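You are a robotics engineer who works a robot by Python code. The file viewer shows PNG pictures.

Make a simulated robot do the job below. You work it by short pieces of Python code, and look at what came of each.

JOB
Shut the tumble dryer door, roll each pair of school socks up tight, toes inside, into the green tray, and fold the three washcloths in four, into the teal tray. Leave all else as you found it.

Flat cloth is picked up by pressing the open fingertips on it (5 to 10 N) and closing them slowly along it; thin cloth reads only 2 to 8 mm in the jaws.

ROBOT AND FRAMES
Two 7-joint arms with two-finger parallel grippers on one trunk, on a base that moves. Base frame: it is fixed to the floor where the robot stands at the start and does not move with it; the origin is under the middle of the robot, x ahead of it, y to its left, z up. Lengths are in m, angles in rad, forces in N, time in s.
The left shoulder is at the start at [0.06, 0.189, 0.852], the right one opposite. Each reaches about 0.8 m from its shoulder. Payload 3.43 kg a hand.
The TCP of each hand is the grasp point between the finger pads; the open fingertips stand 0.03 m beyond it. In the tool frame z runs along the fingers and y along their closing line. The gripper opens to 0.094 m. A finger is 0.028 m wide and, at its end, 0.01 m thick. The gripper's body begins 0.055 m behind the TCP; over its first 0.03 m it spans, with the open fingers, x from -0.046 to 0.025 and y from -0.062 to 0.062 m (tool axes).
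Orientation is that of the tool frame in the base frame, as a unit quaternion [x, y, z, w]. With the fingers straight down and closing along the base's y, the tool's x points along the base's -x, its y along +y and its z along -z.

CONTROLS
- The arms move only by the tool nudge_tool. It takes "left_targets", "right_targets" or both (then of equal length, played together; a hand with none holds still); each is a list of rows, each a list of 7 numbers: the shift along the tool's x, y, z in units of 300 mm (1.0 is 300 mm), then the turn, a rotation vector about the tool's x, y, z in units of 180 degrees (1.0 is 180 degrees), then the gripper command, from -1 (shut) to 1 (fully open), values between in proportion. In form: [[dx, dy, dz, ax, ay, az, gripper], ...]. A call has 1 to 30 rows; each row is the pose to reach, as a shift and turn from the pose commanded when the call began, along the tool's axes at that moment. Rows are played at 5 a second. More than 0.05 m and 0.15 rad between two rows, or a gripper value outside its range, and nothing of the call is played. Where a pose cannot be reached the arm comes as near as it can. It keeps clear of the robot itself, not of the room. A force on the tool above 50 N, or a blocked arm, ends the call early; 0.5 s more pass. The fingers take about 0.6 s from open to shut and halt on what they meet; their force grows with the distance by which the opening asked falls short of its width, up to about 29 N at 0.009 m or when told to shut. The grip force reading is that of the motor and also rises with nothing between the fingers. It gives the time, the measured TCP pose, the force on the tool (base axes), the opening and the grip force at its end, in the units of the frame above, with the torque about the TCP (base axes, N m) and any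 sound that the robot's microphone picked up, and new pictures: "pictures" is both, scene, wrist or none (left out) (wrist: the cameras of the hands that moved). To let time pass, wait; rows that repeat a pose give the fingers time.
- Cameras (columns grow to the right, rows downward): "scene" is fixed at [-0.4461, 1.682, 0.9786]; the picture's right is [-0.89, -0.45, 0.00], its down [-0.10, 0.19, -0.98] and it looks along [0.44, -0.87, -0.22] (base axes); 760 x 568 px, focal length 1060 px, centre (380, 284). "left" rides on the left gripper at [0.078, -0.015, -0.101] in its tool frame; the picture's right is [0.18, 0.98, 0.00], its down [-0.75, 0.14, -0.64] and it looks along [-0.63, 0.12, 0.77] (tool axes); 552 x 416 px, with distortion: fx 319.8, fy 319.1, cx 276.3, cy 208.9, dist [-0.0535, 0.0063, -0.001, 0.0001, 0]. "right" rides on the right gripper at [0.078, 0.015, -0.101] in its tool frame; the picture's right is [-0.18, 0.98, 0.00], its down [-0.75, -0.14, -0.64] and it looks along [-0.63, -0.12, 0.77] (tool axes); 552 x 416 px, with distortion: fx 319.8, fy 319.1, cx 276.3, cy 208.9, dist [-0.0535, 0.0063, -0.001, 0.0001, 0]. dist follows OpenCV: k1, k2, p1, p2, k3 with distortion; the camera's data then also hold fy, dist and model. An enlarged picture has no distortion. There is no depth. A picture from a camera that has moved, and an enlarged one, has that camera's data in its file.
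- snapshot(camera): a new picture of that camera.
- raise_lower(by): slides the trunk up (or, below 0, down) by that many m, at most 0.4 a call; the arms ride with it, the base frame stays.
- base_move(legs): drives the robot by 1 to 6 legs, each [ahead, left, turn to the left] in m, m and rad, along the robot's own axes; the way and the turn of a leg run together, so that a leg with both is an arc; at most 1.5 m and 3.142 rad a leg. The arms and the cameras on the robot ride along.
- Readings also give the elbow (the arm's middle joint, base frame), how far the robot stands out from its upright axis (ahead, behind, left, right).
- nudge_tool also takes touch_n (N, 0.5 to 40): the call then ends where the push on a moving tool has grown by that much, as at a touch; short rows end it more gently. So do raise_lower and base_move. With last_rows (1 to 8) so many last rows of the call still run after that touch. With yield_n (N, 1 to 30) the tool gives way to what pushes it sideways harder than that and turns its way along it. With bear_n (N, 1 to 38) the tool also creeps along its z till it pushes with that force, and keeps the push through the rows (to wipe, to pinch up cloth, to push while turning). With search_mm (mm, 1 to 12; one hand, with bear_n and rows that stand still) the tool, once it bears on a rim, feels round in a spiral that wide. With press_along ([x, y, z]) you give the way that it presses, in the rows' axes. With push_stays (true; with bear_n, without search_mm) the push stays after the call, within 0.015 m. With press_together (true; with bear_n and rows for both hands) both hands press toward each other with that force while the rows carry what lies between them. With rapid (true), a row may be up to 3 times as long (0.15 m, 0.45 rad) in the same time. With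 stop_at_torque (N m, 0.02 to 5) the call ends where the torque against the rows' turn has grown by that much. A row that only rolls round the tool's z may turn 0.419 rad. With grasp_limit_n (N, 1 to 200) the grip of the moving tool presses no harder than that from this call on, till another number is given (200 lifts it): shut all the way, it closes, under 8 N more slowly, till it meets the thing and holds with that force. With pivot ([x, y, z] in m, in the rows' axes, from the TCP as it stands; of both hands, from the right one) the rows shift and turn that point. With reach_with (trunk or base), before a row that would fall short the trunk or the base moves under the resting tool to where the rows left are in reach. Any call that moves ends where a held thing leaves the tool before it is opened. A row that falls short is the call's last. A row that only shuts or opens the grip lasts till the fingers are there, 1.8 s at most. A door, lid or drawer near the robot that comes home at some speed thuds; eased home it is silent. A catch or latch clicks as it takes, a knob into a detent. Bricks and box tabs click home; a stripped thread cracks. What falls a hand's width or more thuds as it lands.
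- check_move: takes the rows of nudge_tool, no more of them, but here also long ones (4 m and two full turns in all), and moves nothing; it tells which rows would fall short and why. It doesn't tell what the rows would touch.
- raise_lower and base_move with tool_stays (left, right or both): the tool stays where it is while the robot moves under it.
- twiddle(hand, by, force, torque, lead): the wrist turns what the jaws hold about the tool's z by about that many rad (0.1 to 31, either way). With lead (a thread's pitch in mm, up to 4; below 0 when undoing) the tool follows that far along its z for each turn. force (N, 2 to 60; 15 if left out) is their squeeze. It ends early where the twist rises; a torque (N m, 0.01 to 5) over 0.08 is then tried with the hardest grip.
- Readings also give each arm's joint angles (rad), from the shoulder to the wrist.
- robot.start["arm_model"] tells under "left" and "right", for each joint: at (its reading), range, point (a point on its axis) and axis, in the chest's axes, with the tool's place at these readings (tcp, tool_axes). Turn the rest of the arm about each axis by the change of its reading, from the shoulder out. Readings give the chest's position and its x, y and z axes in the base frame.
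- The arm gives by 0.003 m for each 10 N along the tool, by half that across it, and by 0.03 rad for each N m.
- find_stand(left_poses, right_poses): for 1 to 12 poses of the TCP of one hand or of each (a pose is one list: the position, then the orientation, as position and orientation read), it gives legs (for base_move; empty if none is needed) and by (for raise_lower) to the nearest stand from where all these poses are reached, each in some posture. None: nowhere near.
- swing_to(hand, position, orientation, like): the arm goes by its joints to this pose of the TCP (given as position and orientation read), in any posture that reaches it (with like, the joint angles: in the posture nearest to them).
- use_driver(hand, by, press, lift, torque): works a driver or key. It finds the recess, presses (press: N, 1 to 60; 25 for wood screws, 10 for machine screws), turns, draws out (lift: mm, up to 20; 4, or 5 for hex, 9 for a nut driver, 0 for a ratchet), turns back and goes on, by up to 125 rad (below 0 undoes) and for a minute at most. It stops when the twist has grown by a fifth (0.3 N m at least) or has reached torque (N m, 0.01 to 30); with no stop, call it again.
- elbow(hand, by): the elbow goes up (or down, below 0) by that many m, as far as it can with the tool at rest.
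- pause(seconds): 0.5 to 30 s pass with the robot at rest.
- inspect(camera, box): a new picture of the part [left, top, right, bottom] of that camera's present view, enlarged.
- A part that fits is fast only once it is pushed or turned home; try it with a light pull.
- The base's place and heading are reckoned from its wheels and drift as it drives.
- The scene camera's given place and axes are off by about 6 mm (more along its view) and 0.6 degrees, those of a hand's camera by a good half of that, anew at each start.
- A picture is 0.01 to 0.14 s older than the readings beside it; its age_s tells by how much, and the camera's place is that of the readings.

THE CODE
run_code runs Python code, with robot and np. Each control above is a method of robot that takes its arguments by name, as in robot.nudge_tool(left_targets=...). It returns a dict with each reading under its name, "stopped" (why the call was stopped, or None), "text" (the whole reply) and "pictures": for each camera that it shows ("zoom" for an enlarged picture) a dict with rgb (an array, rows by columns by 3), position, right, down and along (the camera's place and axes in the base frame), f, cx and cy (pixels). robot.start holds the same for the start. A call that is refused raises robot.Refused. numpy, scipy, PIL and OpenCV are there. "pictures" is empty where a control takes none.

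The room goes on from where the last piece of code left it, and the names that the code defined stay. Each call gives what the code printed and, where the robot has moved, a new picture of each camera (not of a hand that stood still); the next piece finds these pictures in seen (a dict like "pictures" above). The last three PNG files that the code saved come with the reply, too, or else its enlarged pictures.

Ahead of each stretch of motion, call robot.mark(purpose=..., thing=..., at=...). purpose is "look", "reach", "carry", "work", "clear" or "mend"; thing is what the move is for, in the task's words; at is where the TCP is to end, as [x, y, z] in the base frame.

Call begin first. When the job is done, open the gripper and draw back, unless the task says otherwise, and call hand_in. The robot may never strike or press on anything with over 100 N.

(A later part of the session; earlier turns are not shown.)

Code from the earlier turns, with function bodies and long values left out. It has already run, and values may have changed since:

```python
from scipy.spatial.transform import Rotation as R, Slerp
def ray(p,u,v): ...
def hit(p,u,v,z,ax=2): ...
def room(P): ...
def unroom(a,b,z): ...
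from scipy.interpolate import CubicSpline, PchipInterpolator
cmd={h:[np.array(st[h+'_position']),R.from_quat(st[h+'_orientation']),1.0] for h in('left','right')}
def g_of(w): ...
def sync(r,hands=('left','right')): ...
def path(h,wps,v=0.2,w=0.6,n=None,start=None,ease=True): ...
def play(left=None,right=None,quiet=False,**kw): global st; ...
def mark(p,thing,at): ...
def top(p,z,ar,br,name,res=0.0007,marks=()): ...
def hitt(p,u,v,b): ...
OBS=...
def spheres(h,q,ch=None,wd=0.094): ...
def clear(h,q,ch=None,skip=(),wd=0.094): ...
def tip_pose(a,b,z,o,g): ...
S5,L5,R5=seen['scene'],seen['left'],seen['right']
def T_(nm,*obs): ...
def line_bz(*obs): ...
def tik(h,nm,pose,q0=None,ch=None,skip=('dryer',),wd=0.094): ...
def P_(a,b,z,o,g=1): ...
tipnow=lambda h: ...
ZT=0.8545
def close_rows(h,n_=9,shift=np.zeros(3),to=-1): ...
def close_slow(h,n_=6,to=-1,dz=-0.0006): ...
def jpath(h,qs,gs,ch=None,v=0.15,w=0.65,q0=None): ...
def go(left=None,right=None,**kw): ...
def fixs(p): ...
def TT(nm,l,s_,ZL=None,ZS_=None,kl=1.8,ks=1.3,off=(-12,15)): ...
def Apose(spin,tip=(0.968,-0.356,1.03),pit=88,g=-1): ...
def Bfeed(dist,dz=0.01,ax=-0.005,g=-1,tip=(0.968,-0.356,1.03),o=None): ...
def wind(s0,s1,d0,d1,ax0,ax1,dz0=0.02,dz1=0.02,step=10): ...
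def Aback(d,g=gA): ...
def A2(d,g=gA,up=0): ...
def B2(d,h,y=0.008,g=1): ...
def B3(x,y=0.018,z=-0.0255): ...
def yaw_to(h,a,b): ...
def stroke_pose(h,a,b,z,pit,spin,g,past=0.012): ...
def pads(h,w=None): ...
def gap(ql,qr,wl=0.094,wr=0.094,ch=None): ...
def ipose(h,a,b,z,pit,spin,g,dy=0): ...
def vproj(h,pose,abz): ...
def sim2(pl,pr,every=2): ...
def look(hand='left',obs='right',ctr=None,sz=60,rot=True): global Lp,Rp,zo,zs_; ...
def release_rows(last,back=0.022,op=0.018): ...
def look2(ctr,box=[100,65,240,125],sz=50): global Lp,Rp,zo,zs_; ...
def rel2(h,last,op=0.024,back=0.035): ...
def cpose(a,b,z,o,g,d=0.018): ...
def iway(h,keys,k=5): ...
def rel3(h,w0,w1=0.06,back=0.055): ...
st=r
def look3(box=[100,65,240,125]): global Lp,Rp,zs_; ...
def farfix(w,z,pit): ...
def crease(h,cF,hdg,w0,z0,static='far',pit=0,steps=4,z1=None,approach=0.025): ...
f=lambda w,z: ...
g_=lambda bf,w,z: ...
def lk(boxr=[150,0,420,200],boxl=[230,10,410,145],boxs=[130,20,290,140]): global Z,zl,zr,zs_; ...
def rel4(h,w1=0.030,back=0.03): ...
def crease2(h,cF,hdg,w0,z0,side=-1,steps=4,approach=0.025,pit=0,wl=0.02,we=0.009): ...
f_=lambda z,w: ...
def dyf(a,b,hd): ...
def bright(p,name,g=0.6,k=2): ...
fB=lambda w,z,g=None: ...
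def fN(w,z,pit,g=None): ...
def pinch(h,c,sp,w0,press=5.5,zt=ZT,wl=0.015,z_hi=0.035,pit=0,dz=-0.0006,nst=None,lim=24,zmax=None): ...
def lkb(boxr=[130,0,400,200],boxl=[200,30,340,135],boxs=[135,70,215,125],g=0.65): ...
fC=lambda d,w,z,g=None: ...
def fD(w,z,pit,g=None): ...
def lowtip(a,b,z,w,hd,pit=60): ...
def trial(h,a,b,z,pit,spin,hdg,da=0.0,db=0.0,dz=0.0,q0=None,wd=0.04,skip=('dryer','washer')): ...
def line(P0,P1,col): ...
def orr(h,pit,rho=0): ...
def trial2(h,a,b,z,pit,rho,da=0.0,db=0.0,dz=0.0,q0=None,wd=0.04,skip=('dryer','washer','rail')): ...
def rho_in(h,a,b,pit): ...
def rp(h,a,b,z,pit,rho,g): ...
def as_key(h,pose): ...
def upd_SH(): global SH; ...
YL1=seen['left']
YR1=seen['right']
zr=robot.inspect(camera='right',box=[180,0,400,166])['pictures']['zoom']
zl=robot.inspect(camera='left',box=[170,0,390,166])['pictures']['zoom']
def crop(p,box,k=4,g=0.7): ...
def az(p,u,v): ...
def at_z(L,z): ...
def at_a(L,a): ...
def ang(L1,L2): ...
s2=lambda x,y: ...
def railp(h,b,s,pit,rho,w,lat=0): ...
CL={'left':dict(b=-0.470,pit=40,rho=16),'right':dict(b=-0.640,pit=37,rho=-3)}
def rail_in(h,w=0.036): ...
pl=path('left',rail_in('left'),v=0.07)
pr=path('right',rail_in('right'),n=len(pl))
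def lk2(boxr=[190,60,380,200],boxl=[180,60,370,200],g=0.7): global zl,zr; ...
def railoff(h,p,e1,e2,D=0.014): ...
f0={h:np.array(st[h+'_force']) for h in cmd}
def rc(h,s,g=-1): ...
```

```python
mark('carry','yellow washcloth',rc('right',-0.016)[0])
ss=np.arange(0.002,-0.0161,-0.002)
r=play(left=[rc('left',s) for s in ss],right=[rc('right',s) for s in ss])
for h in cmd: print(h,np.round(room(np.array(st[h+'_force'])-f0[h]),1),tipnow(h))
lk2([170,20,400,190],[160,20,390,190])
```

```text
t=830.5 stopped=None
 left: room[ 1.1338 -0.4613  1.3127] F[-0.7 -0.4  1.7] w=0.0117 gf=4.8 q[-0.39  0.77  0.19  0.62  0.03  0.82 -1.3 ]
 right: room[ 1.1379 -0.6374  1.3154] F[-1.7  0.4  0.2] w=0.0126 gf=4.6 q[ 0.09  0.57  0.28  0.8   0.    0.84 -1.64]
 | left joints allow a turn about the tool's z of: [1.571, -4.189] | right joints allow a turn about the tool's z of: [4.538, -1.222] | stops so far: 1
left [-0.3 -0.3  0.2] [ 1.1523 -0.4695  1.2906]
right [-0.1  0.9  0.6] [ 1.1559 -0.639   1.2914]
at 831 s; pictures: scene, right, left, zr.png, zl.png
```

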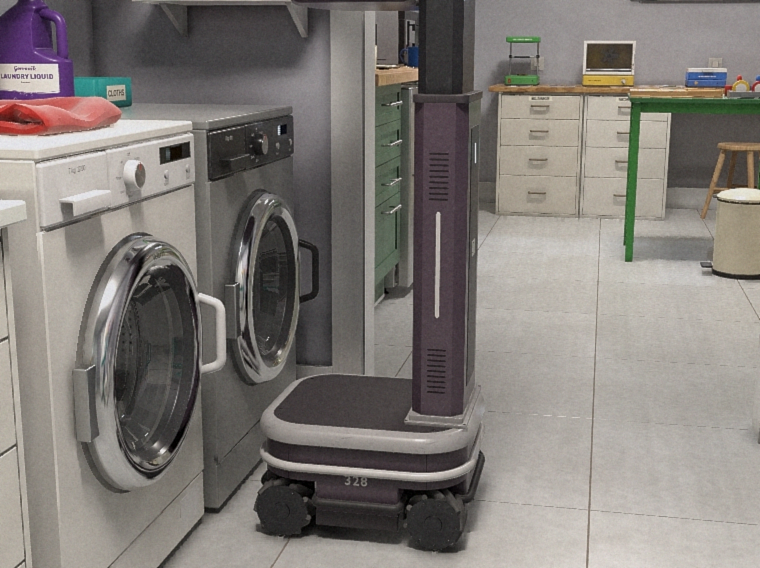

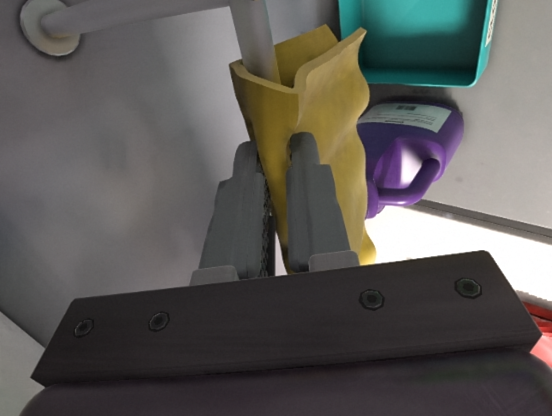

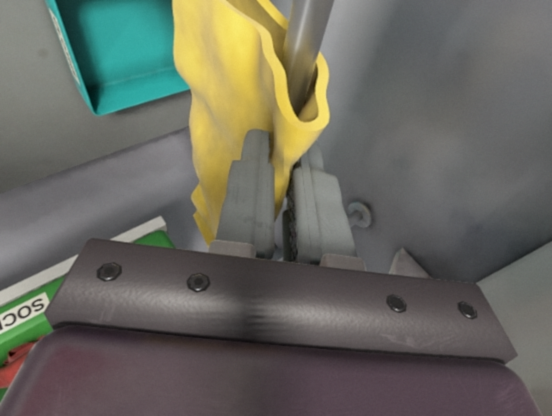

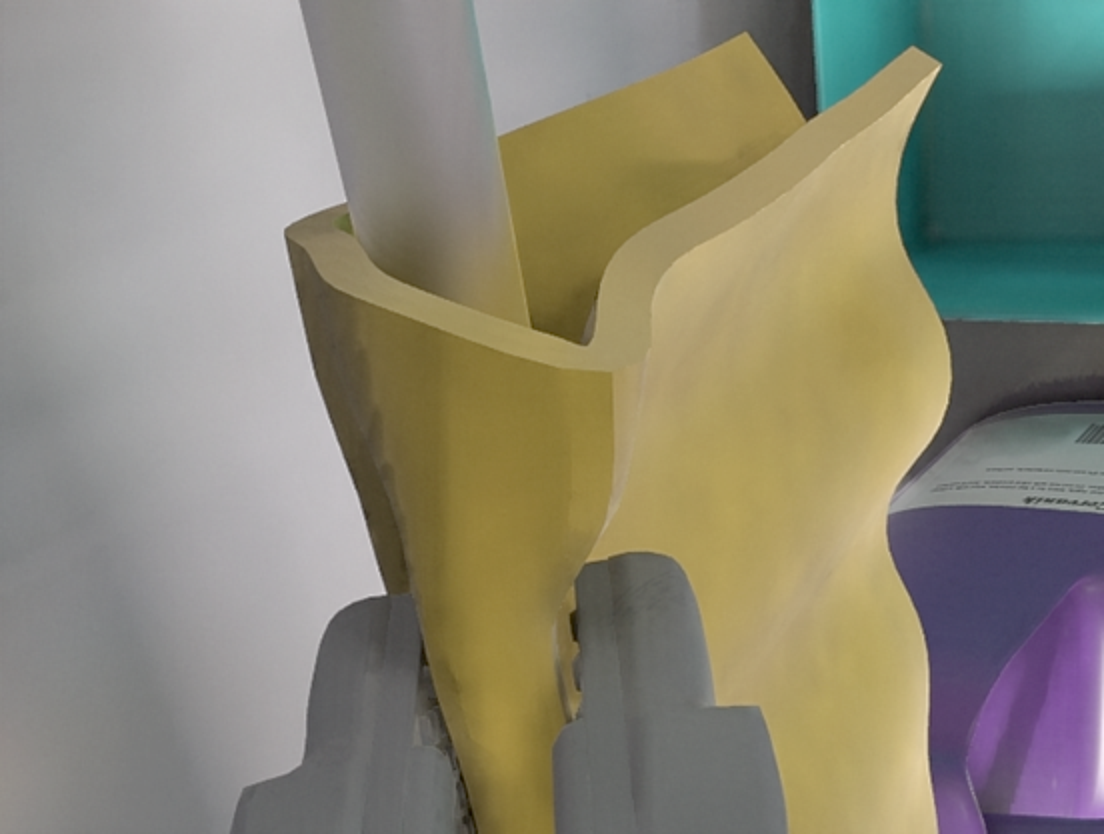

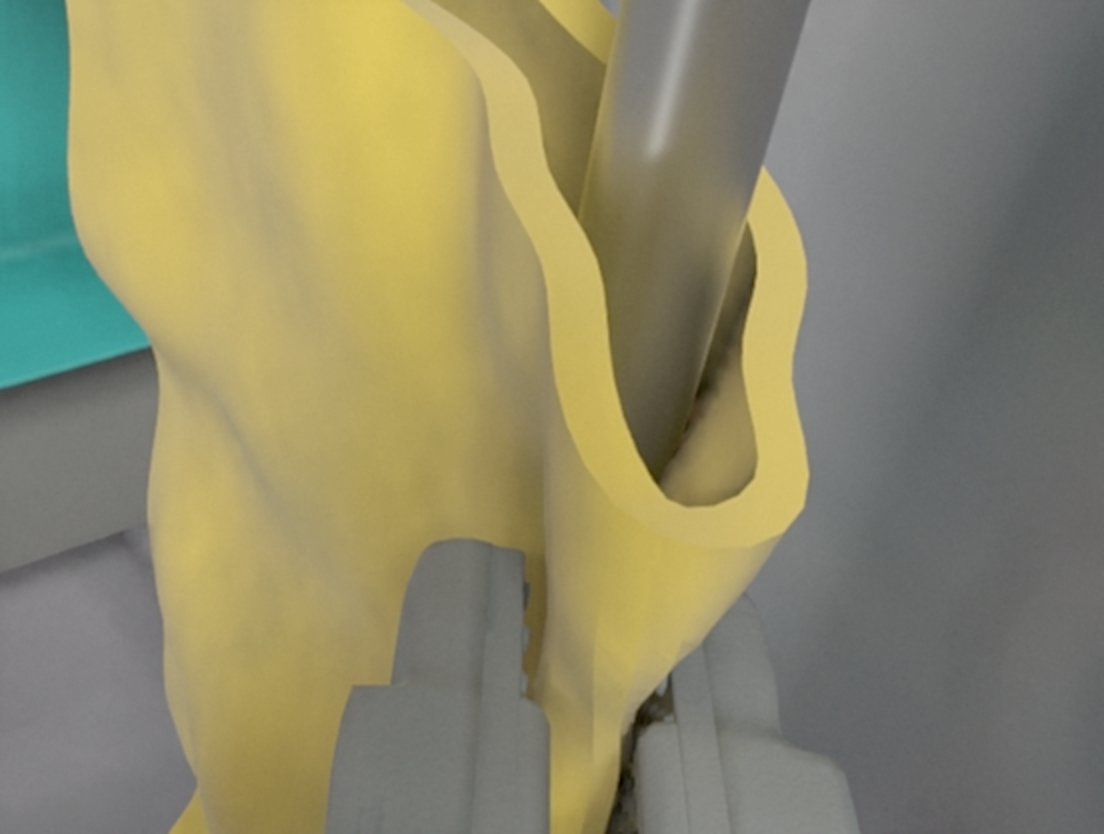

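```python
HS=0.0845
def two(keys,k=5,hs=None,g=-1):
    """keys: (a,bc,z,pitch,rho_left or nan,rho_right or nan); nan: in the arm's plane"""
    hs=hs or HS;K=np.array(keys,float)
    for row in K:
        if np.isnan(row[4]): row[4]=rho_in('left',row[0],row[1]+hs,row[3])
        if np.isnan(row[5]): row[5]=rho_in('right',row[0],row[1]-hs,row[3])
    f=PchipInterpolator(np.arange(len(K)),K);U=[f(u) for u in np.linspace(0,len(K)-1,k*(len(K)-1)+1)]
    return [rp('left',x[0]-0.001,x[1]+hs,x[2],x[3],x[4],g) for x in U],[rp('right',x[0]+0.001,x[1]-hs,x[2],x[3],x[5],g) for x in U]
def pair(wl_,wr_,v,w=0.5):
    pl=path('left',wl_,v=v,w=w);pr=path('right',wr_,n=len(pl))
    if len(pr)!=len(pl): pl=path('left',wl_,n=len(pr))
    return pl,pr
nan=np.nan
K=[(1.137,-0.554,1.322,42,16,-3),(1.108,-0.547,1.368,46,nan,nan),(1.072,-0.53,1.378,47,nan,nan),(1.05,-0.505,1.32,45,nan,nan),(1.048,-0.49,1.22,44,nan,nan),(1.06,-0.485,1.12,43,nan,nan),(1.075,-0.485,1.005,42,nan,nan)]
wl_,wr_=two(K);pl,pr=pair(wl_,wr_,0.12);sim2(pl,pr,2)
print([round(np.linalg.norm((a[0]+a[1].apply([0,0,.025]))-(b[0]+b[1].apply([0,0,.025]))),4) for a,b in zip(pl,pr)])
```

```text
0 [-0.39  0.73  0.21  0.65  0.02  0.8  -1.3 ] 0.0 [ 0.09  0.5   0.32  0.85  0.    0.78 -1.64] 0.0 (0.097, 'body', 'body') {'rail': (0.022, 'fing')} {'rail': (0.021, 'fing')}
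2 [-0.4   0.62  0.24  0.72  0.01  0.78 -1.29] 0.0 [ 0.09  0.38  0.36  0.94  0.01  0.71 -1.64] 0.0 (0.097, 'body', 'body') {'rail': (0.038, 'fing')} {'rail': (0.037, 'fing')}
4 [-0.41  0.49  0.28  0.8   0.    0.73 -1.29] 0.0 [ 0.08  0.27  0.38  1.01  0.    0.69 -1.63] 0.0 (0.098, 'body', 'body') {} {}
6 [-0.41  0.28  0.38  0.98 -0.01  0.64 -1.29] 0.0 [ 0.07  0.1   0.43  1.15 -0.    0.64 -1.61] 0.0 (0.099, 'body', 'body') {} {}
8 [-0.39  0.13  0.48  1.15  0.    0.54 -1.3 ] 0.0 [ 0.03 -0.02  0.51  1.29 -0.    0.55 -1.59] 0.0 (0.101, 'body', 'body') {} {}
10 [-0.38  0.08  0.57  1.26  0.    0.42 -1.31] 0.0 [ 0.   -0.04  0.59  1.38 -0.    0.43 -1.57] 0.0 (0.101, 'body', 'body') {} {}
12 [-0.36  0.09  0.65  1.32  0.    0.27 -1.32] 0.0 [-0.01 -0.03  0.68  1.44 -0.    0.28 -1.56] 0.0 (0.101, 'body', 'body') {'rail': (0.043, 'fing')} {'rail': (0.041, 'fing')}
14 [-0.36  0.13  0.73  1.34 -0.01  0.15 -1.31] 0.0 [-0.02  0.02  0.75  1.46 -0.01  0.15 -1.55] 0.0 (0.1, 'body', 'body') {'rail': (0.041, 'fing')} {'rail': (0.039, 'fing')}
16 [-0.35  0.22  0.77  1.32 -0.01  0.05 -1.31] 0.0 [-0.02  0.11  0.81  1.43 -0.01  0.04 -1.54] 0.0 (0.1, 'body', 'body') {'rail': (0.033, 'fing')} {'rail': (0.032, 'fing')}
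18 [-0.34  0.31  0.8   1.27 -0.   -0.03 -1.32] 0.0 [-0.02  0.21  0.85  1.38 -0.01 -0.04 -1.54] 0.0 (0.099, 'body', 'body') {'rail': (0.027, 'fing')} {'rail': (0.025, 'fing')}
20 [-0.34  0.41  0.82  1.22  0.01 -0.09 -1.33] 0.0 [-0.02  0.3   0.87  1.33 -0.   -0.11 -1.55] 0.0 (0.099, 'body', 'body') {'rail': (0.029, 'fing')} {'rail': (0.028, 'fing')}
22 [-0.34  0.5   0.83  1.17  0.01 -0.13 -1.33] 0.0 [-0.02  0.39  0.89  1.28  0.   -0.16 -1.55] 0.0 (0.098, 'body', 'body') {'rail': (0.047, 'fing'), 'bottle': (0.047, 'fing')} {'rail': (0.046, 'fing')}
24 [-0.33  0.59  0.84  1.12  0.   -0.16 -1.33] 0.0 [-0.02  0.48  0.9   1.22  0.   -0.19 -1.55] 0.0 (0.098, 'body', 'body') {'bottle': (0.043, 'fing')} {}
[np.float64(0.1705), np.float64(0.1702), np.float64(0.1701), np.float64(0.1702), np.float64(0.1702), np.float64(0.1702), np.float64(0.1702), np.float64(0.1702), np.float64(0.1703), np.float64(0.1703), np.float64(0.1703), np.float64(0.1703), np.float64(0.1703), np.float64(0.1703), np.float64(0.1703), np.float64(0.1703), np.float64(0.1703), np.float64(0.1703), np.float64(0.1703), np.float64(0.1703), np.float64(0.1702), np.float64(0.1702), np.float64(0.1702), np.float64(0.1702), np.float64(0.1702)]
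at 831 s; pictures: none, as the robot has not moved
```

```python
mark('carry','yellow washcloth',pr[-1][0])
r=go(left=pl,right=pr,grasp_limit_n=20)
print(tipnow('left'),tipnow('right'))
zs_=robot.inspect(camera='scene',box=[60,20,240,150])['pictures']['zoom'];bright(zs_,'z.png',0.7,1);Z=fixs(zs_)
```

```text
t=836.7 stopped=None
 left: room[ 1.0549 -0.3936  1.0261] F[-0.2  0.   1.5] w=0.006 gf=23.8 q[-0.34  0.6   0.81  1.14  0.01 -0.17 -1.34]
 right: room[ 1.0564 -0.5699  1.0264] F[-1.8 -0.1 -0.7] w=0.0093 gf=18.3 q[-0.02  0.52  0.81  1.3  -0.02 -0.23 -1.53]
 | left joints allow a turn about the tool's z of: [1.571, -4.363] | right joints allow a turn about the tool's z of: [4.538, -1.396] | stops so far: 1
[ 1.0745 -0.4004  1.0044] [ 1.0765 -0.5693  1.0042]
at 837 s; pictures: scene, right, left, z.png
```

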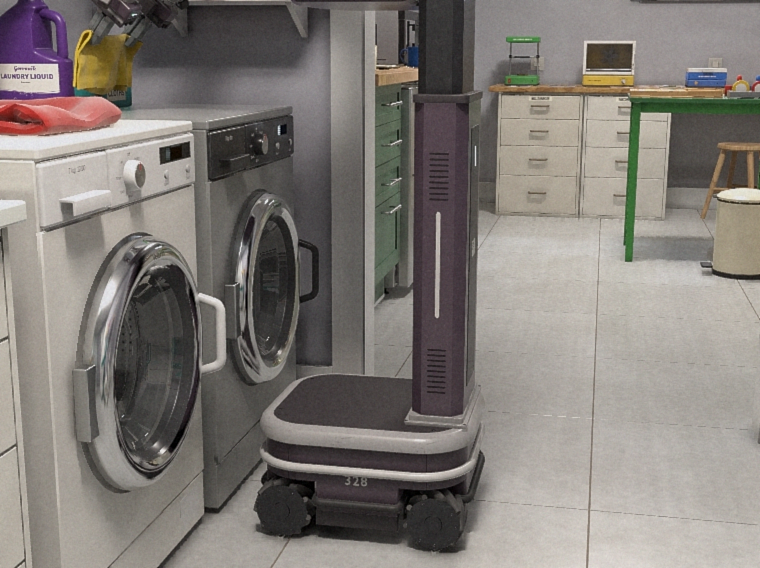

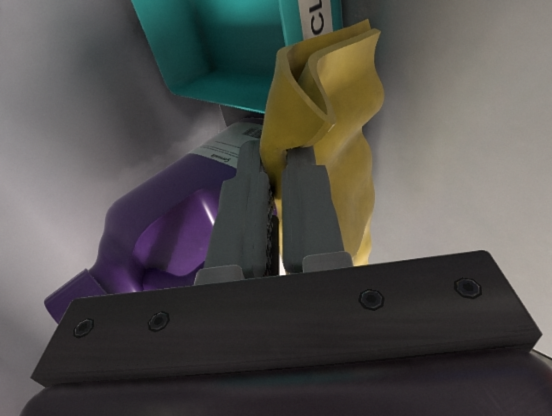

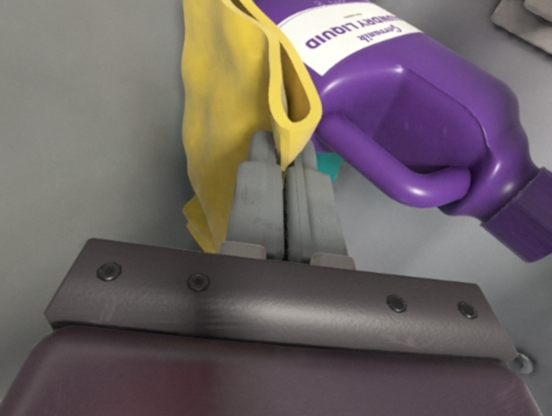

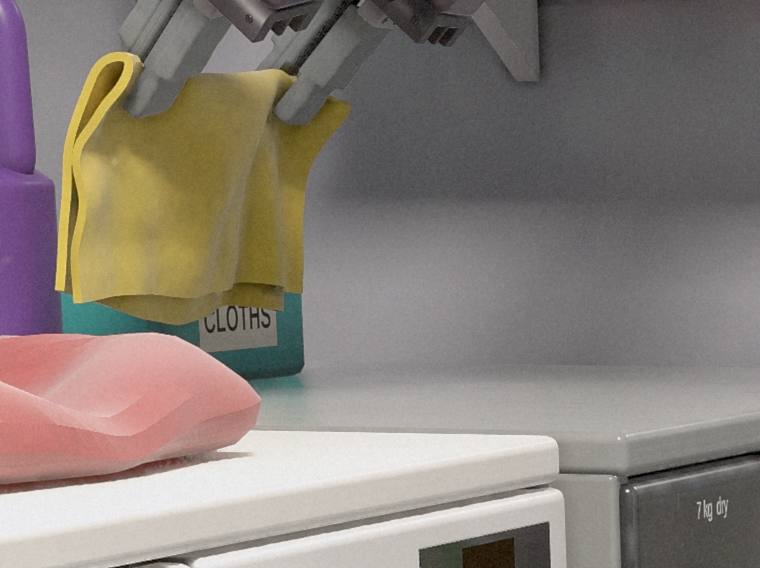

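```python
for nm,u_,v_,b_ in(('back L',60,291,-0.36),('front L',78,302,-0.36),('back mid',175,325,-0.49),('front mid',235,290,-0.52),('back R',283,310,-0.60),('front R',302,293,-0.61),('apex L',122,53,-0.36),('apex R',350,103,-0.61)):
    print(nm,room(hitt(Z,u_,v_,b_)))
zr=robot.inspect(camera='right',box=[200,0,440,180])['pictures']['zoom'];bright(zr,'zr.png',0.6,2)
```

```text
back L [ 1.0974 -0.36    0.9149]
front L [ 1.0881 -0.36    0.9095]
back mid [ 1.1    -0.49    0.8936]
front mid [ 1.079 -0.52   0.911]
back R [ 1.089  -0.6     0.8979]
front R [ 1.0818 -0.61    0.9069]
apex L [ 1.0567 -0.36    1.0304]
apex R [ 1.0482 -0.61    1.0092]
at 837 s; pictures: zr.png
```

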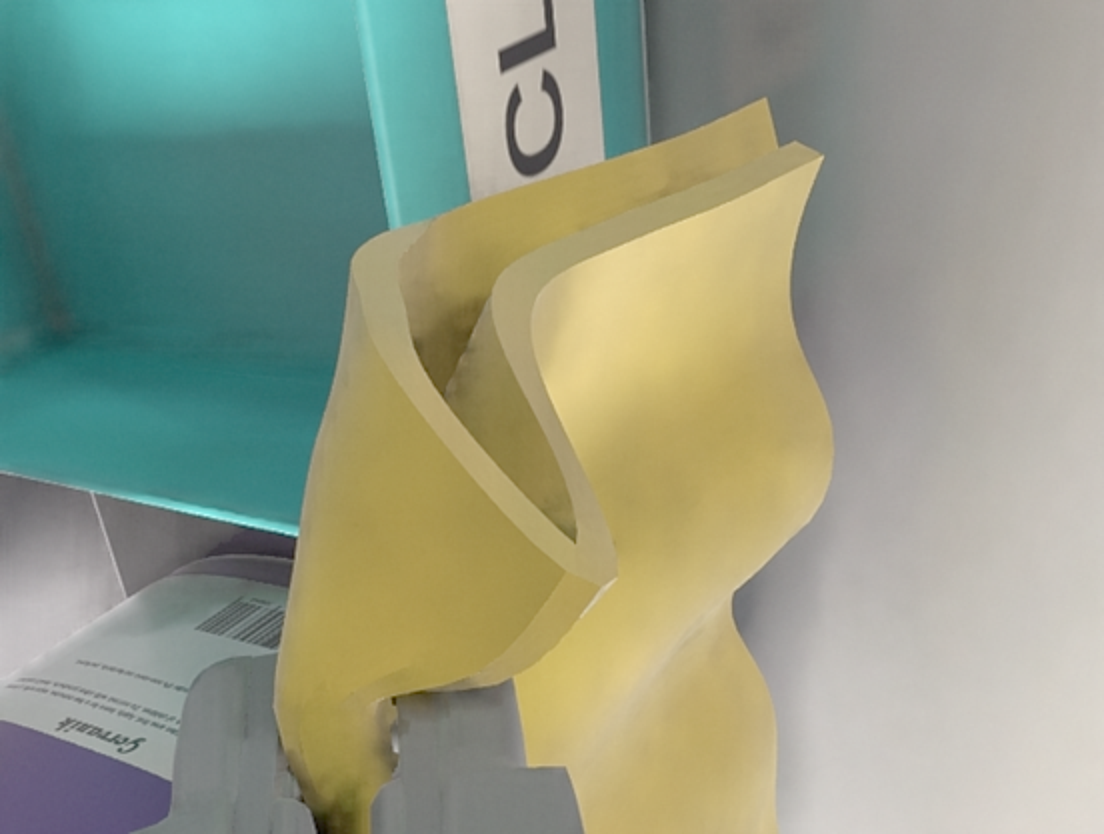

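```python
K=[(1.076,-0.485,0.972,42,13.5,1),(1.062,-0.485,0.950,43,13.5,1),(1.036,-0.485,0.929,45,13.5,1),(1.002,-0.485,0.903,48,13.5,1)]
wl_,wr_=two(K);pl,pr=pair(wl_,wr_,0.07)
mark('work','yellow washcloth',pr[-1][0])
r=go(left=pl,right=pr)
print(tipnow('left'),tipnow('right'))
def zs(box=[60,20,240,150],g=0.7):
    global zs_,Z
    zs_=robot.inspect(camera='scene',box=box)['pictures']['zoom'];bright(zs_,'z.png',g,1);Z=fixs(zs_)
zs([70,40,230,150])
```

```text
t=839.5 stopped=None
 left: room[ 0.9795 -0.393   0.9215] F[ 0.  -0.1  1.7] w=0.006 gf=23.7 q[-0.41  0.76  0.99  1.19  0.12 -0.66 -1.4 ]
 right: room[ 0.9804 -0.5692  0.9238] F[-1.8  0.1 -0.5] w=0.0093 gf=18.1 q[-0.03  0.67  1.06  1.31  0.02 -0.72 -1.56]
 | left joints allow a turn about the tool's z of: [1.571, -4.363] | right joints allow a turn about the tool's z of: [4.538, -1.396] | stops so far: 1
[ 1.0012 -0.4     0.9019] [ 1.0026 -0.5687  0.9036]
at 840 s; pictures: scene, right, left, z.png
```

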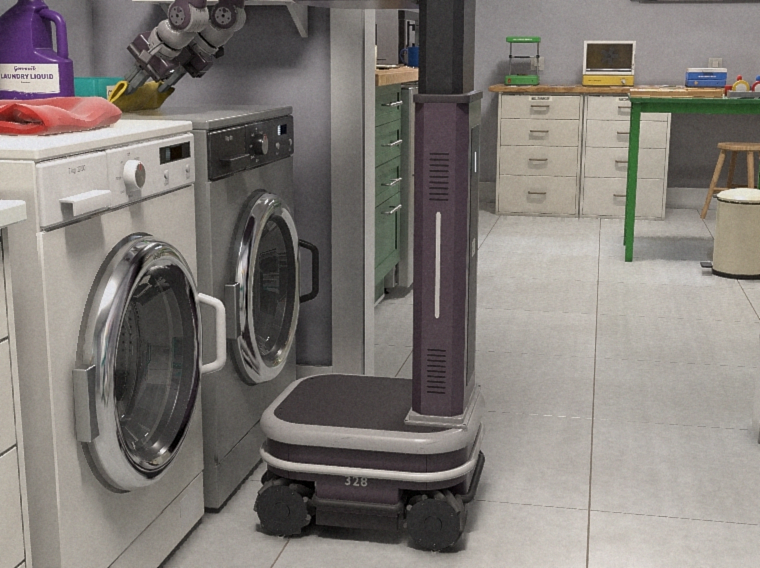

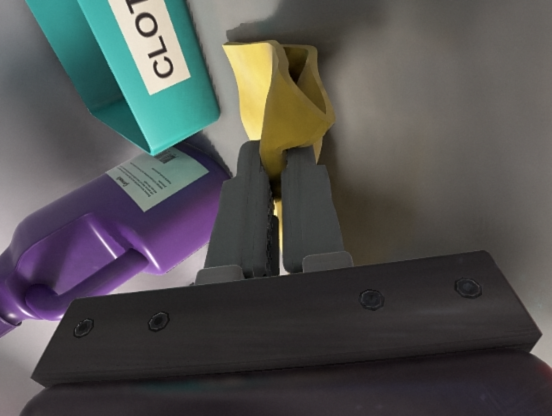

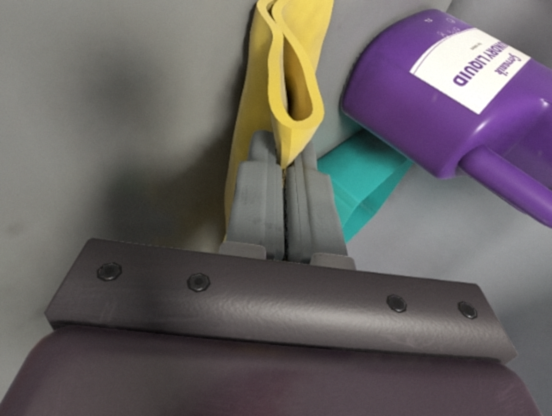

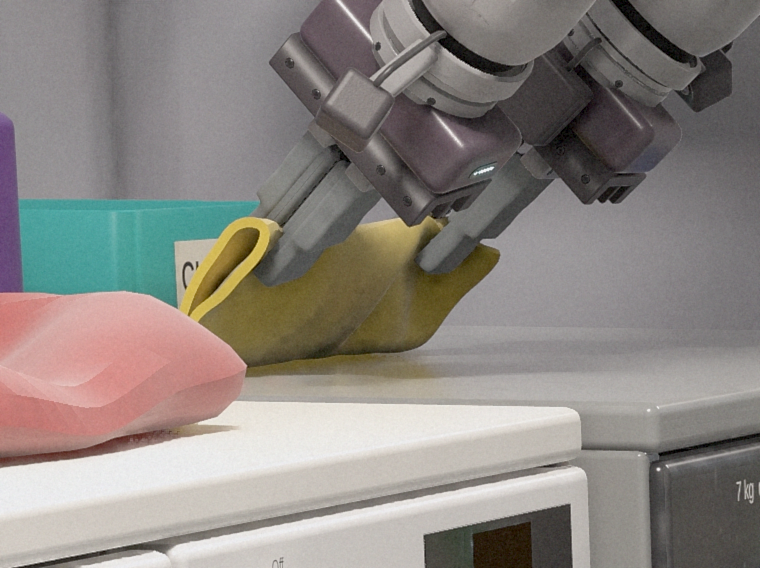

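```python
print('hem R now',room(hit(seen['right'],224,45,ZT+0.004)))
K=[(0.978,-0.485,0.885,50,13.5,1),(0.958,-0.485,0.8725,53,13.5,1)]
wl_,wr_=two(K);pl,pr=pair(wl_,wr_,0.06)
mark('work','yellow washcloth',pr[-1][0])
r=go(left=pl,right=pr,quiet=True);print(tipnow('left'),tipnow('right'),r['left_force'],r['right_force'])
pl=rel4('left',0.026,0.036);pr=rel4('right',0.026,0.036)
mark('clear','yellow washcloth',pr[-1][0])
r=go(left=pl,right=pr,grasp_limit_n=200)
zs([70,40,230,150])
```

```text
hem R now [ 1.094  -0.6002  0.8585]
[ 0.9573 -0.4005  0.8722] [ 0.959  -0.5688  0.8725] [-0.2, -0.1, 1.9] [-2.2, -0.1, -0.5]
t=844.1 stopped=None
 left: room[ 0.9026 -0.382   0.9218] F[-0.2 -0.2  1.5] w=0.0261 gf=0.1 q[-0.51  0.64  1.18  1.36  0.2  -0.98 -1.39]
 right: room[ 0.9016 -0.5706  0.9231] F[-2.2 -0.1 -0.5] w=0.0264 gf=0.1 q[-0.04  0.57  1.25  1.47  0.02 -1.07 -1.55]
 | left joints allow a turn about the tool's z of: [1.571, -4.363] | right joints allow a turn about the tool's z of: [4.538, -1.396] | stops so far: 1
at 844 s; pictures: scene, right, left, z.png
```

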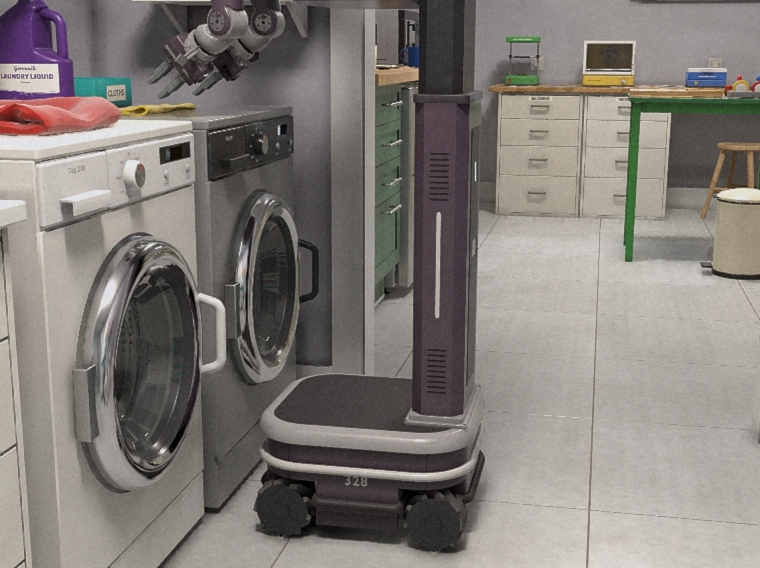

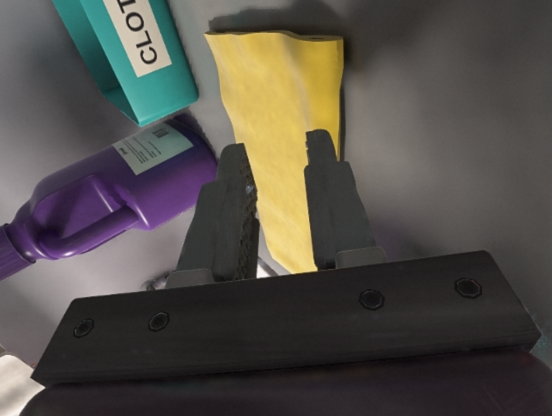

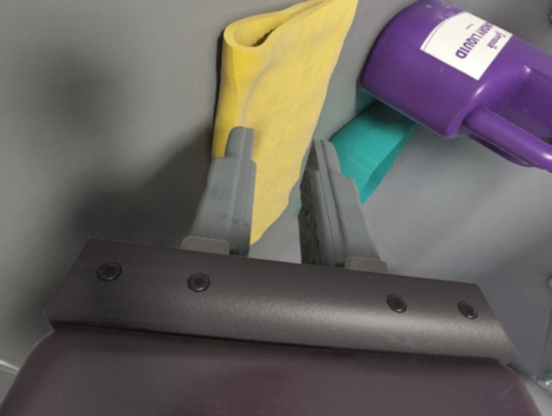

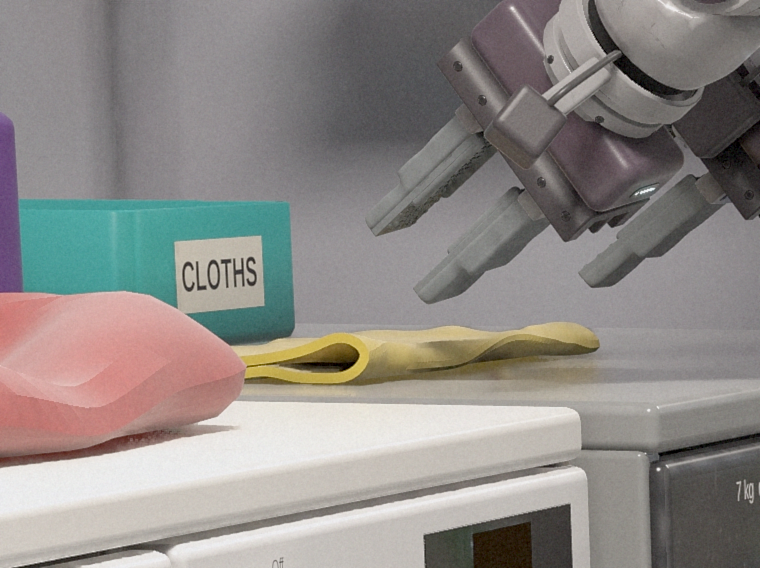

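```python
print('R hem',room(hit(seen['right'],205,35,ZT+0.006)),'R crease',room(hit(seen['right'],343,40,ZT+0.009)),'L crease',room(hit(seen['left'],224,35,ZT+0.009)))
sync(st)
kl=as_key('left',cmd['left']);kr=as_key('right',cmd['right']);kl[4]%=360;print(np.round(kl,3),np.round(kr,3))
Gw=g_of(0.05)
aW,zW=1.163-0.09*np.sin(np.radians(40))-0.01,1.278+0.09*np.cos(np.radians(40))-0.01
el=as_key('left',rp('left',aW,-0.18,zW,42,rho_in('left',aW,-0.18,42),Gw));el[4]%=360
KL=[kl,[0.945,-0.34,0.98,50,kl[4]-8,kl[5],0],[0.99,-0.26,1.12,46,276,-0.1,0],[1.04,-0.2,1.27,43,270,Gw,0],el]
KR=[kr,[0.935,-0.565,0.935,42,78,-0.2,0],[0.955,-0.54,0.965,22,48,0.1,0],[0.975,-0.505,0.965,7,14,0.2,0],[0.985,-0.485,0.95,0,-yaw_to('right',0.985,-0.485),g_of(0.056),0]]
pl=path('left',iway('left',KL)[1:],v=0.2,w=0.65);pr=path('right',iway('right',KR)[1:],v=0.2,w=0.62);print(len(pl),len(pr));sim2(pl,pr,2)
```

```text
R hem [ 1.0617 -0.6032  0.8605] R crease [ 0.9178 -0.6104  0.8635] L crease [ 0.9295 -0.3494  0.8635]
[  0.926  -0.389   0.904  54.011 279.949  -0.447   6.889] [ 0.925 -0.57   0.905 52.866 89.126 -0.447 -0.531]
16 18
0 [-0.45  0.58  1.17  1.41  0.13 -0.95 -1.45] 0.0 [-0.04  0.51  1.21  1.52  0.01 -0.96 -1.51] 0.0 (0.121, 'body', 'body') {} {}
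2 [-0.33  0.41  1.13  1.56  0.01 -0.84 -1.53] 0.0 [-0.04  0.43  1.12  1.59  0.   -0.75 -1.39] 0.0 (0.146, 'body', 'body') {} {}
4 [-0.25  0.23  1.05  1.69 -0.   -0.67 -1.52] 0.0 [-0.06  0.38  1.01  1.61  0.   -0.49 -1.22] 0.0 (0.162, 'body', 'body') {} {}
6 [-0.16  0.08  0.91  1.76 -0.   -0.42 -1.48] 0.0 [-0.08  0.39  0.9   1.58  0.01 -0.21 -1.02] 0.0 (0.179, 'body', 'body') {} {}
8 [-0.08 -0.01  0.75  1.74 -0.01 -0.13 -1.47] 0.0 [-0.11  0.48  0.75  1.52 -0.01  0.05 -0.75] 0.0 (0.209, 'body', 'body') {} {}
10 [-0.02 -0.02  0.6   1.65  0.    0.15 -1.54] 0.0 [-0.14  0.58  0.65  1.41 -0.    0.29 -0.49] 0.0 (0.228, 'body', 'fore') {} {}
12 [ 0.02  0.05  0.47  1.49  0.    0.38 -1.58] 0.0 [-0.17  0.67  0.57  1.3  -0.    0.47 -0.24] 0.0 (0.24, 'body', 'fore') {} {}
14 [ 0.04  0.17  0.36  1.31  0.    0.56 -1.6 ] 0.0 [-0.19  0.76  0.52  1.22 -0.    0.6  -0.04] 0.0 (0.248, 'up1', 'up1') {} {}
16 [ 0.04  0.26  0.31  1.2   0.    0.64 -1.61] 0.0 [-0.2   0.83  0.48  1.15 -0.    0.68  0.13] 0.0 (0.246, 'up1', 'up1') {} {}
17 [ 0.04  0.26  0.31  1.2   0.    0.64 -1.61] 0.0 [-0.2   0.86  0.46  1.12 -0.    0.7   0.21] 0.0 (0.245, 'up1', 'up1') {} {}
at 844 s; pictures: none, as the robot has not moved
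```

```python
mark('reach','yellow washcloth',pr[-1][0])
r=go(left=pl,right=pr)
print(tipnow('left'),tipnow('right'))
p=robot.snapshot(camera='right')['pictures']['right'];top(p,ZT+0.008,(0.88,1.14),(-0.68,-0.30),'t.png',0.0004)
```

```text
t=849.0 stopped=None
 left: room[ 1.0719 -0.1794  1.3604] F[-0.6  0.1  1.7] w=0.0504 gf=0.1 q[ 0.04  0.23  0.31  1.23 -0.    0.63 -1.59]
 right: room[ 0.985  -0.4846  0.9806] F[-0.5  0.1  0.3] w=0.0555 gf=0.1 q[-0.21  0.87  0.4   1.19 -0.01  0.68  0.22]
 | left joints allow a turn about the tool's z of: [1.396, -4.538] | right joints allow a turn about the tool's z of: [2.793, -3.142] | stops so far: 1
[ 1.092  -0.1784  1.3382] [ 0.9851 -0.4847  0.9506]
at 849 s; pictures: scene, right, left, t.png
```

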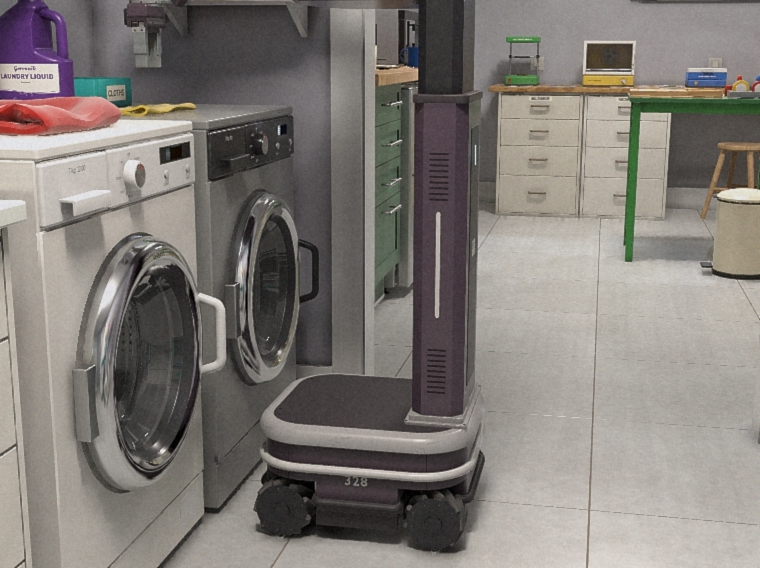

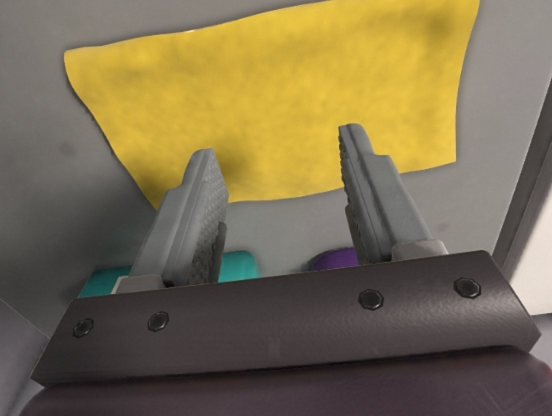

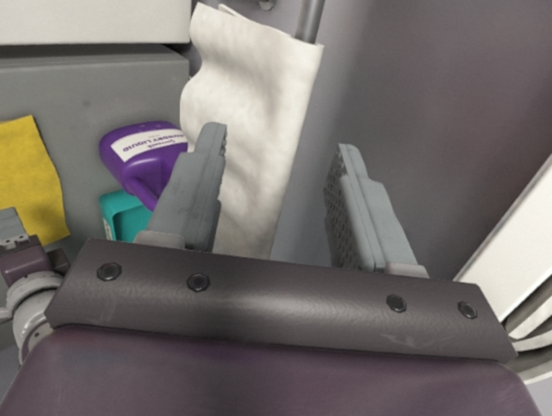

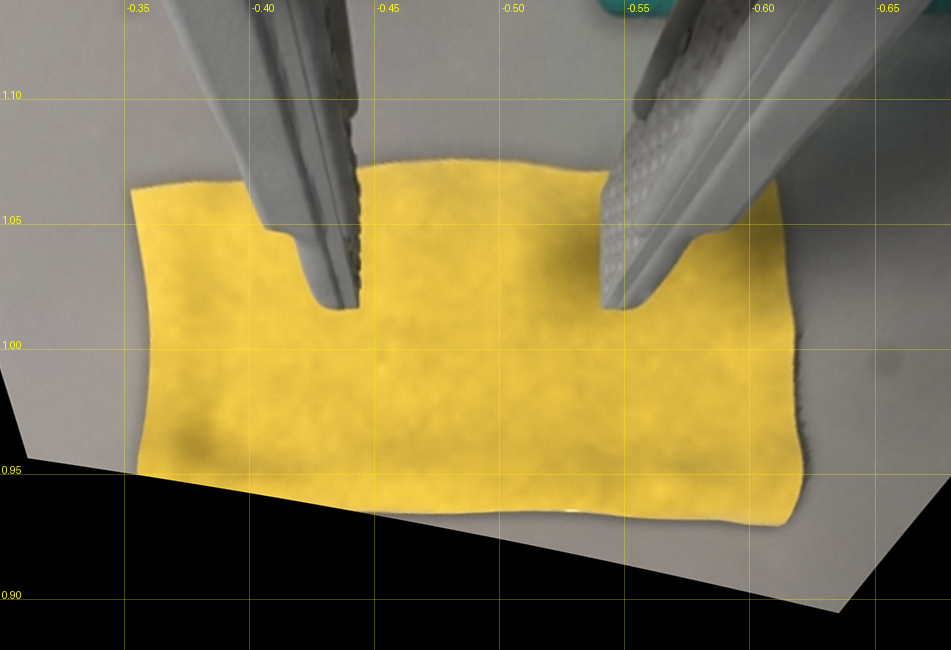

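```python
WL0=seen['left']
top(YR1,0.925,(1.08,1.40),(-0.78,-0.46),'t.png',0.0005);top(YL1,0.925,(1.08,1.40),(-0.78,-0.46),'t2.png',0.0005);top(R5,0.925,(1.08,1.40),(-0.78,-0.46),'a.png',0.0005)
```

```text
at 849 s; pictures: t.png, t2.png, a.png
```

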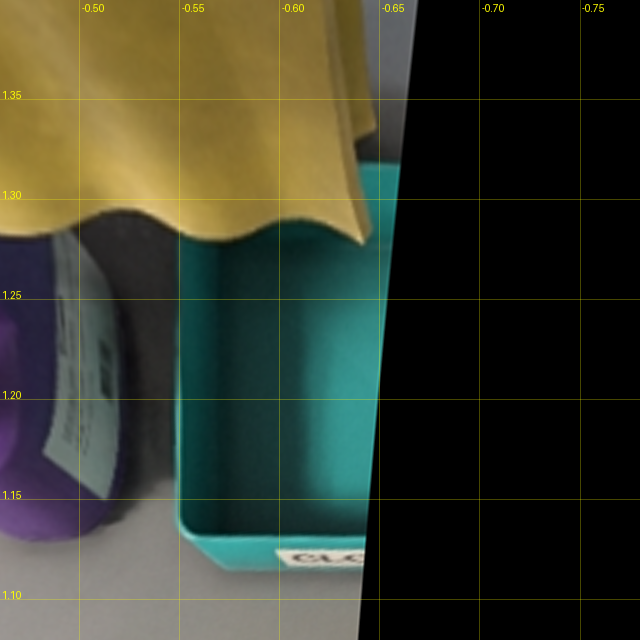

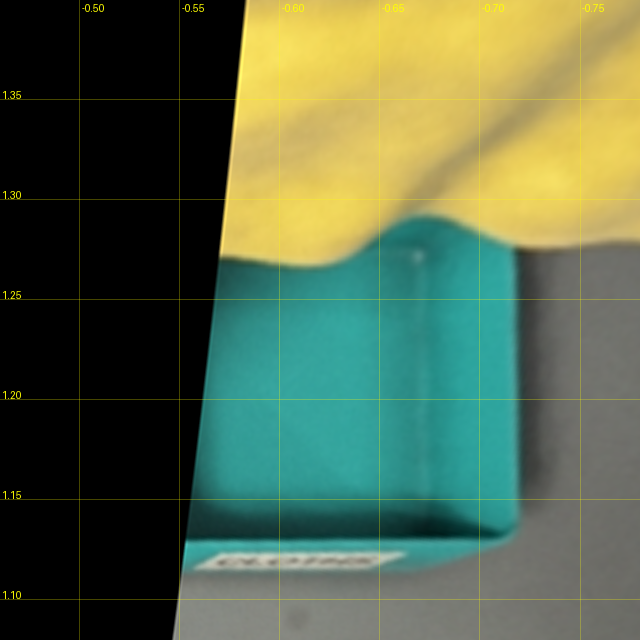

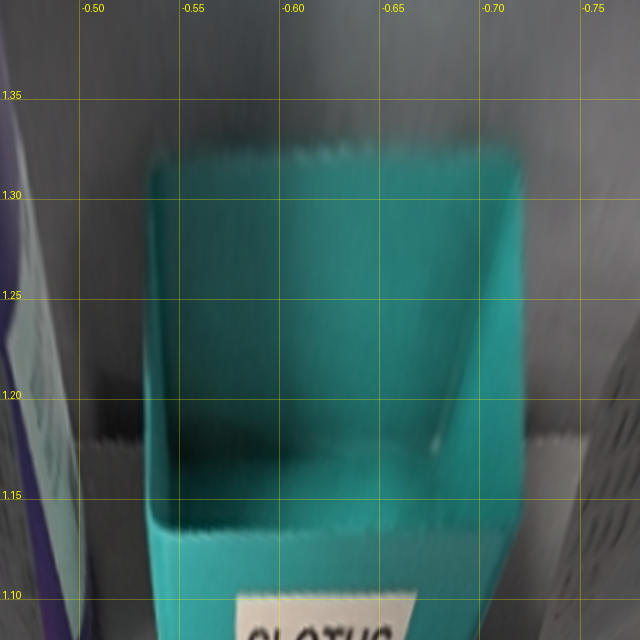

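```python
OBS['teal']=((1.132,1.32),(-0.725,-0.54),(0.85,0.925))
cY=(1.001,-0.4893);sp=-yaw_to('right',*cY)
mark('reach','yellow washcloth',unroom(*cY,ZT+0.035))
r=pinch('right',cY,sp,0.052,press=5.5,zt=ZT+0.002,wl=0.02,lim=24,zmax=ZT+0.014)
zs([70,40,230,150])
```

```text
touch [ 1.0015 -0.4893  0.8599] [-0.4, -0.9, 3.6] True
t=855.4 stopped=None
 left: room[ 1.0716 -0.1793  1.3605] F[-0.3  0.1  1.5] w=0.0504 gf=0.1 q[ 0.04  0.23  0.31  1.23 -0.    0.63 -1.59]
 right: room[ 1.0015 -0.4893  0.8904] F[-0.4  0.7  5.2] w=0.012 gf=20.1 q[-0.19  1.17  0.36  0.96  0.    0.63  0.19]
 | right joints allow a turn about the tool's z of: [2.793, -3.142] | stops so far: 1
at 855 s; pictures: scene, right, z.png
```

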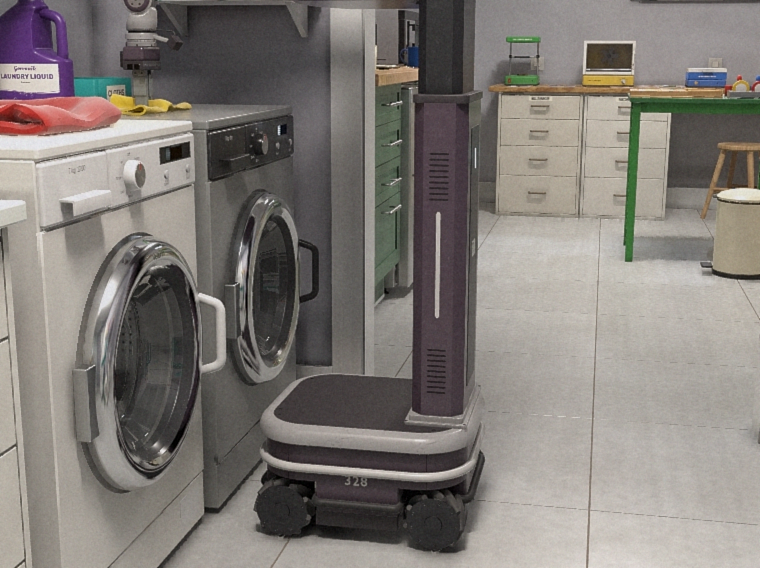

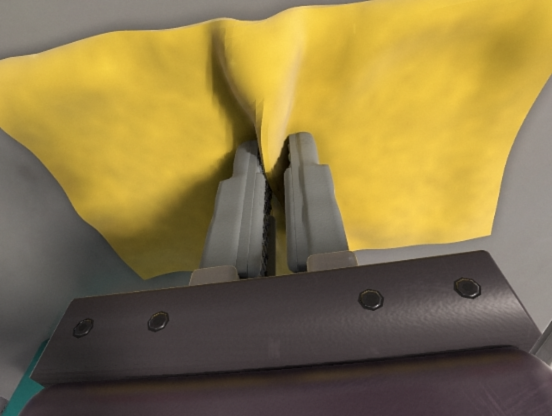

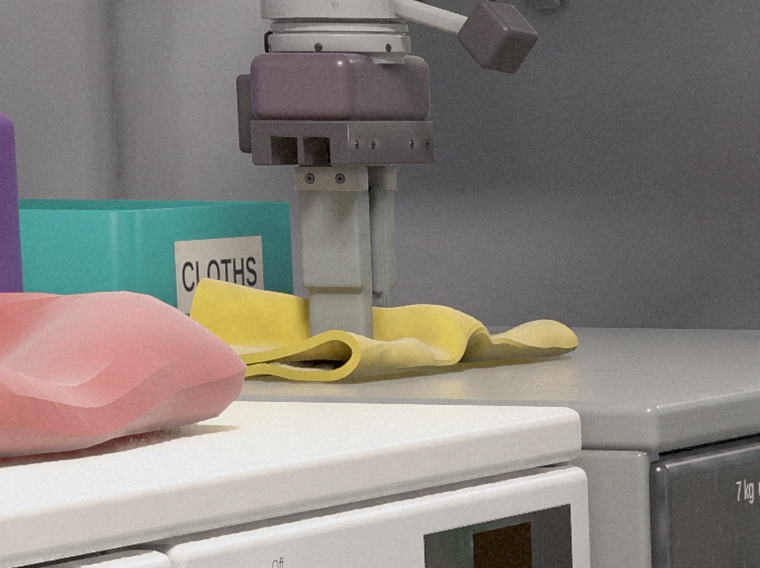

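```python
kr=as_key('right',cmd['right'])
KR=[kr,[1.001,-0.489,0.90,0,kr[4],-1,0],[1.003,-0.492,0.955,0,kr[4]+6,-1,0],[1.015,-0.515,1.01,5,kr[4]+35,-1,0],[1.04,-0.565,1.05,16,65,-1,0],[1.075,-0.605,1.062,27,92,-1,0]]
pr=path('right',iway('right',KR)[1:],v=0.09,w=0.6);sim2(None,pr,3)
mark('carry','yellow washcloth',pr[-1][0])
r=go(right=pr);print(tipnow('right'))
zs([50,0,210,120])
```

```text
0 [ 0.04  0.23  0.31  1.23 -0.    0.63 -1.59] 0 [-0.19  1.19  0.35  0.95 -0.01  0.65  0.13] 0.0 (0.25, 'up1', 'up1') {} {}
3 [ 0.04  0.23  0.31  1.23 -0.    0.63 -1.59] 0 [-0.19  1.18  0.36  0.96 -0.01  0.65 -0.09] 0.0 (0.25, 'up1', 'up1') {} {}
6 [ 0.04  0.23  0.31  1.23 -0.    0.63 -1.59] 0 [-0.19  1.17  0.36  0.97 -0.01  0.65 -0.34] 0.0 (0.25, 'up1', 'up1') {} {}
9 [ 0.04  0.23  0.31  1.23 -0.    0.63 -1.59] 0 [-0.19  1.15  0.36  0.98 -0.    0.65 -0.61] 0.0 (0.249, 'up1', 'up1') {} {}
12 [ 0.04  0.23  0.31  1.23 -0.    0.63 -1.59] 0 [-0.19  1.14  0.36  0.99 -0.    0.65 -0.93] 0.0 (0.249, 'up1', 'up1') {} {}
15 [ 0.04  0.23  0.31  1.23 -0.    0.63 -1.59] 0 [-0.19  1.12  0.36  1.   -0.    0.66 -1.28] 0.0 (0.249, 'up1', 'up1') {} {}
18 [ 0.04  0.23  0.31  1.23 -0.    0.63 -1.59] 0 [-0.19  1.08  0.36  1.02  0.    0.67 -1.66] 0.0 (0.249, 'up1', 'up1') {} {}
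21 [ 0.04  0.23  0.31  1.23 -0.    0.63 -1.59] 0 [-0.18  0.94  0.36  1.1   0.    0.74 -1.8 ] 0.0 (0.249, 'up1', 'up1') {} {}
24 [ 0.04  0.23  0.31  1.23 -0.    0.63 -1.59] 0 [-0.15  0.82  0.36  1.18 -0.    0.73 -2.21] 0.0 (0.251, 'up1', 'up1') {} {}
27 [ 0.04  0.23  0.31  1.23 -0.    0.63 -1.59] 0 [-0.11  0.72  0.38  1.24  0.    0.67 -2.1 ] 0.0 (0.255, 'up1', 'up1') {} {}
30 [ 0.04  0.23  0.31  1.23 -0.    0.63 -1.59] 0 [-0.09  0.69  0.39  1.27  0.    0.63 -1.76] 0.0 (0.256, 'up1', 'up1') {} {}
33 [ 0.04  0.23  0.31  1.23 -0.    0.63 -1.59] 0 [-0.07  0.66  0.4   1.29  0.    0.59 -1.46] 0.0 (0.257, 'up1', 'up1') {} {'rail': (0.048, 'fing')}
36 [ 0.04  0.23  0.31  1.23 -0.    0.63 -1.59] 0 [-0.04  0.63  0.41  1.31  0.    0.53 -1.2 ] 0.0 (0.257, 'up1', 'up1') {} {'rail': (0.044, 'body')}
39 [ 0.04  0.23  0.31  1.23 -0.    0.63 -1.59] 0 [ 0.01  0.59  0.44  1.33  0.    0.4  -1.22] 0.0 (0.258, 'up1', 'up1') {} {'rail': (0.032, 'fing')}
42 [ 0.04  0.23  0.31  1.23 -0.    0.63 -1.59] 0 [ 0.03  0.59  0.45  1.33  0.    0.33 -1.46] 0.0 (0.258, 'up1', 'up1') {} {'rail': (0.019, 'fing')}
44 [ 0.04  0.23  0.31  1.23 -0.    0.63 -1.59] 0 [ 0.04  0.59  0.45  1.33  0.    0.3  -1.61] 0.0 (0.258, 'up1', 'up1') {} {'shelf': (0.046, 'cam'), 'rail': (0.015, 'fing')}
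t=865.7 stopped=None
 left: room[ 1.0718 -0.1799  1.3603] F[-0.3  0.1  1.6] w=0.0504 gf=0.1 q[ 0.04  0.23  0.31  1.23 -0.    0.63 -1.59]
 right: room[ 1.0605 -0.6057  1.0867] F[-1.   0.1 -0.9] w=0.0072 gf=23.8 q[ 0.04  0.57  0.48  1.33  0.01  0.28 -1.61]
 | right joints allow a turn about the tool's z of: [4.538, -1.396] | stops so far: 1
[ 1.0742 -0.6062  1.06  ]
at 866 s; pictures: scene, right, z.png
```

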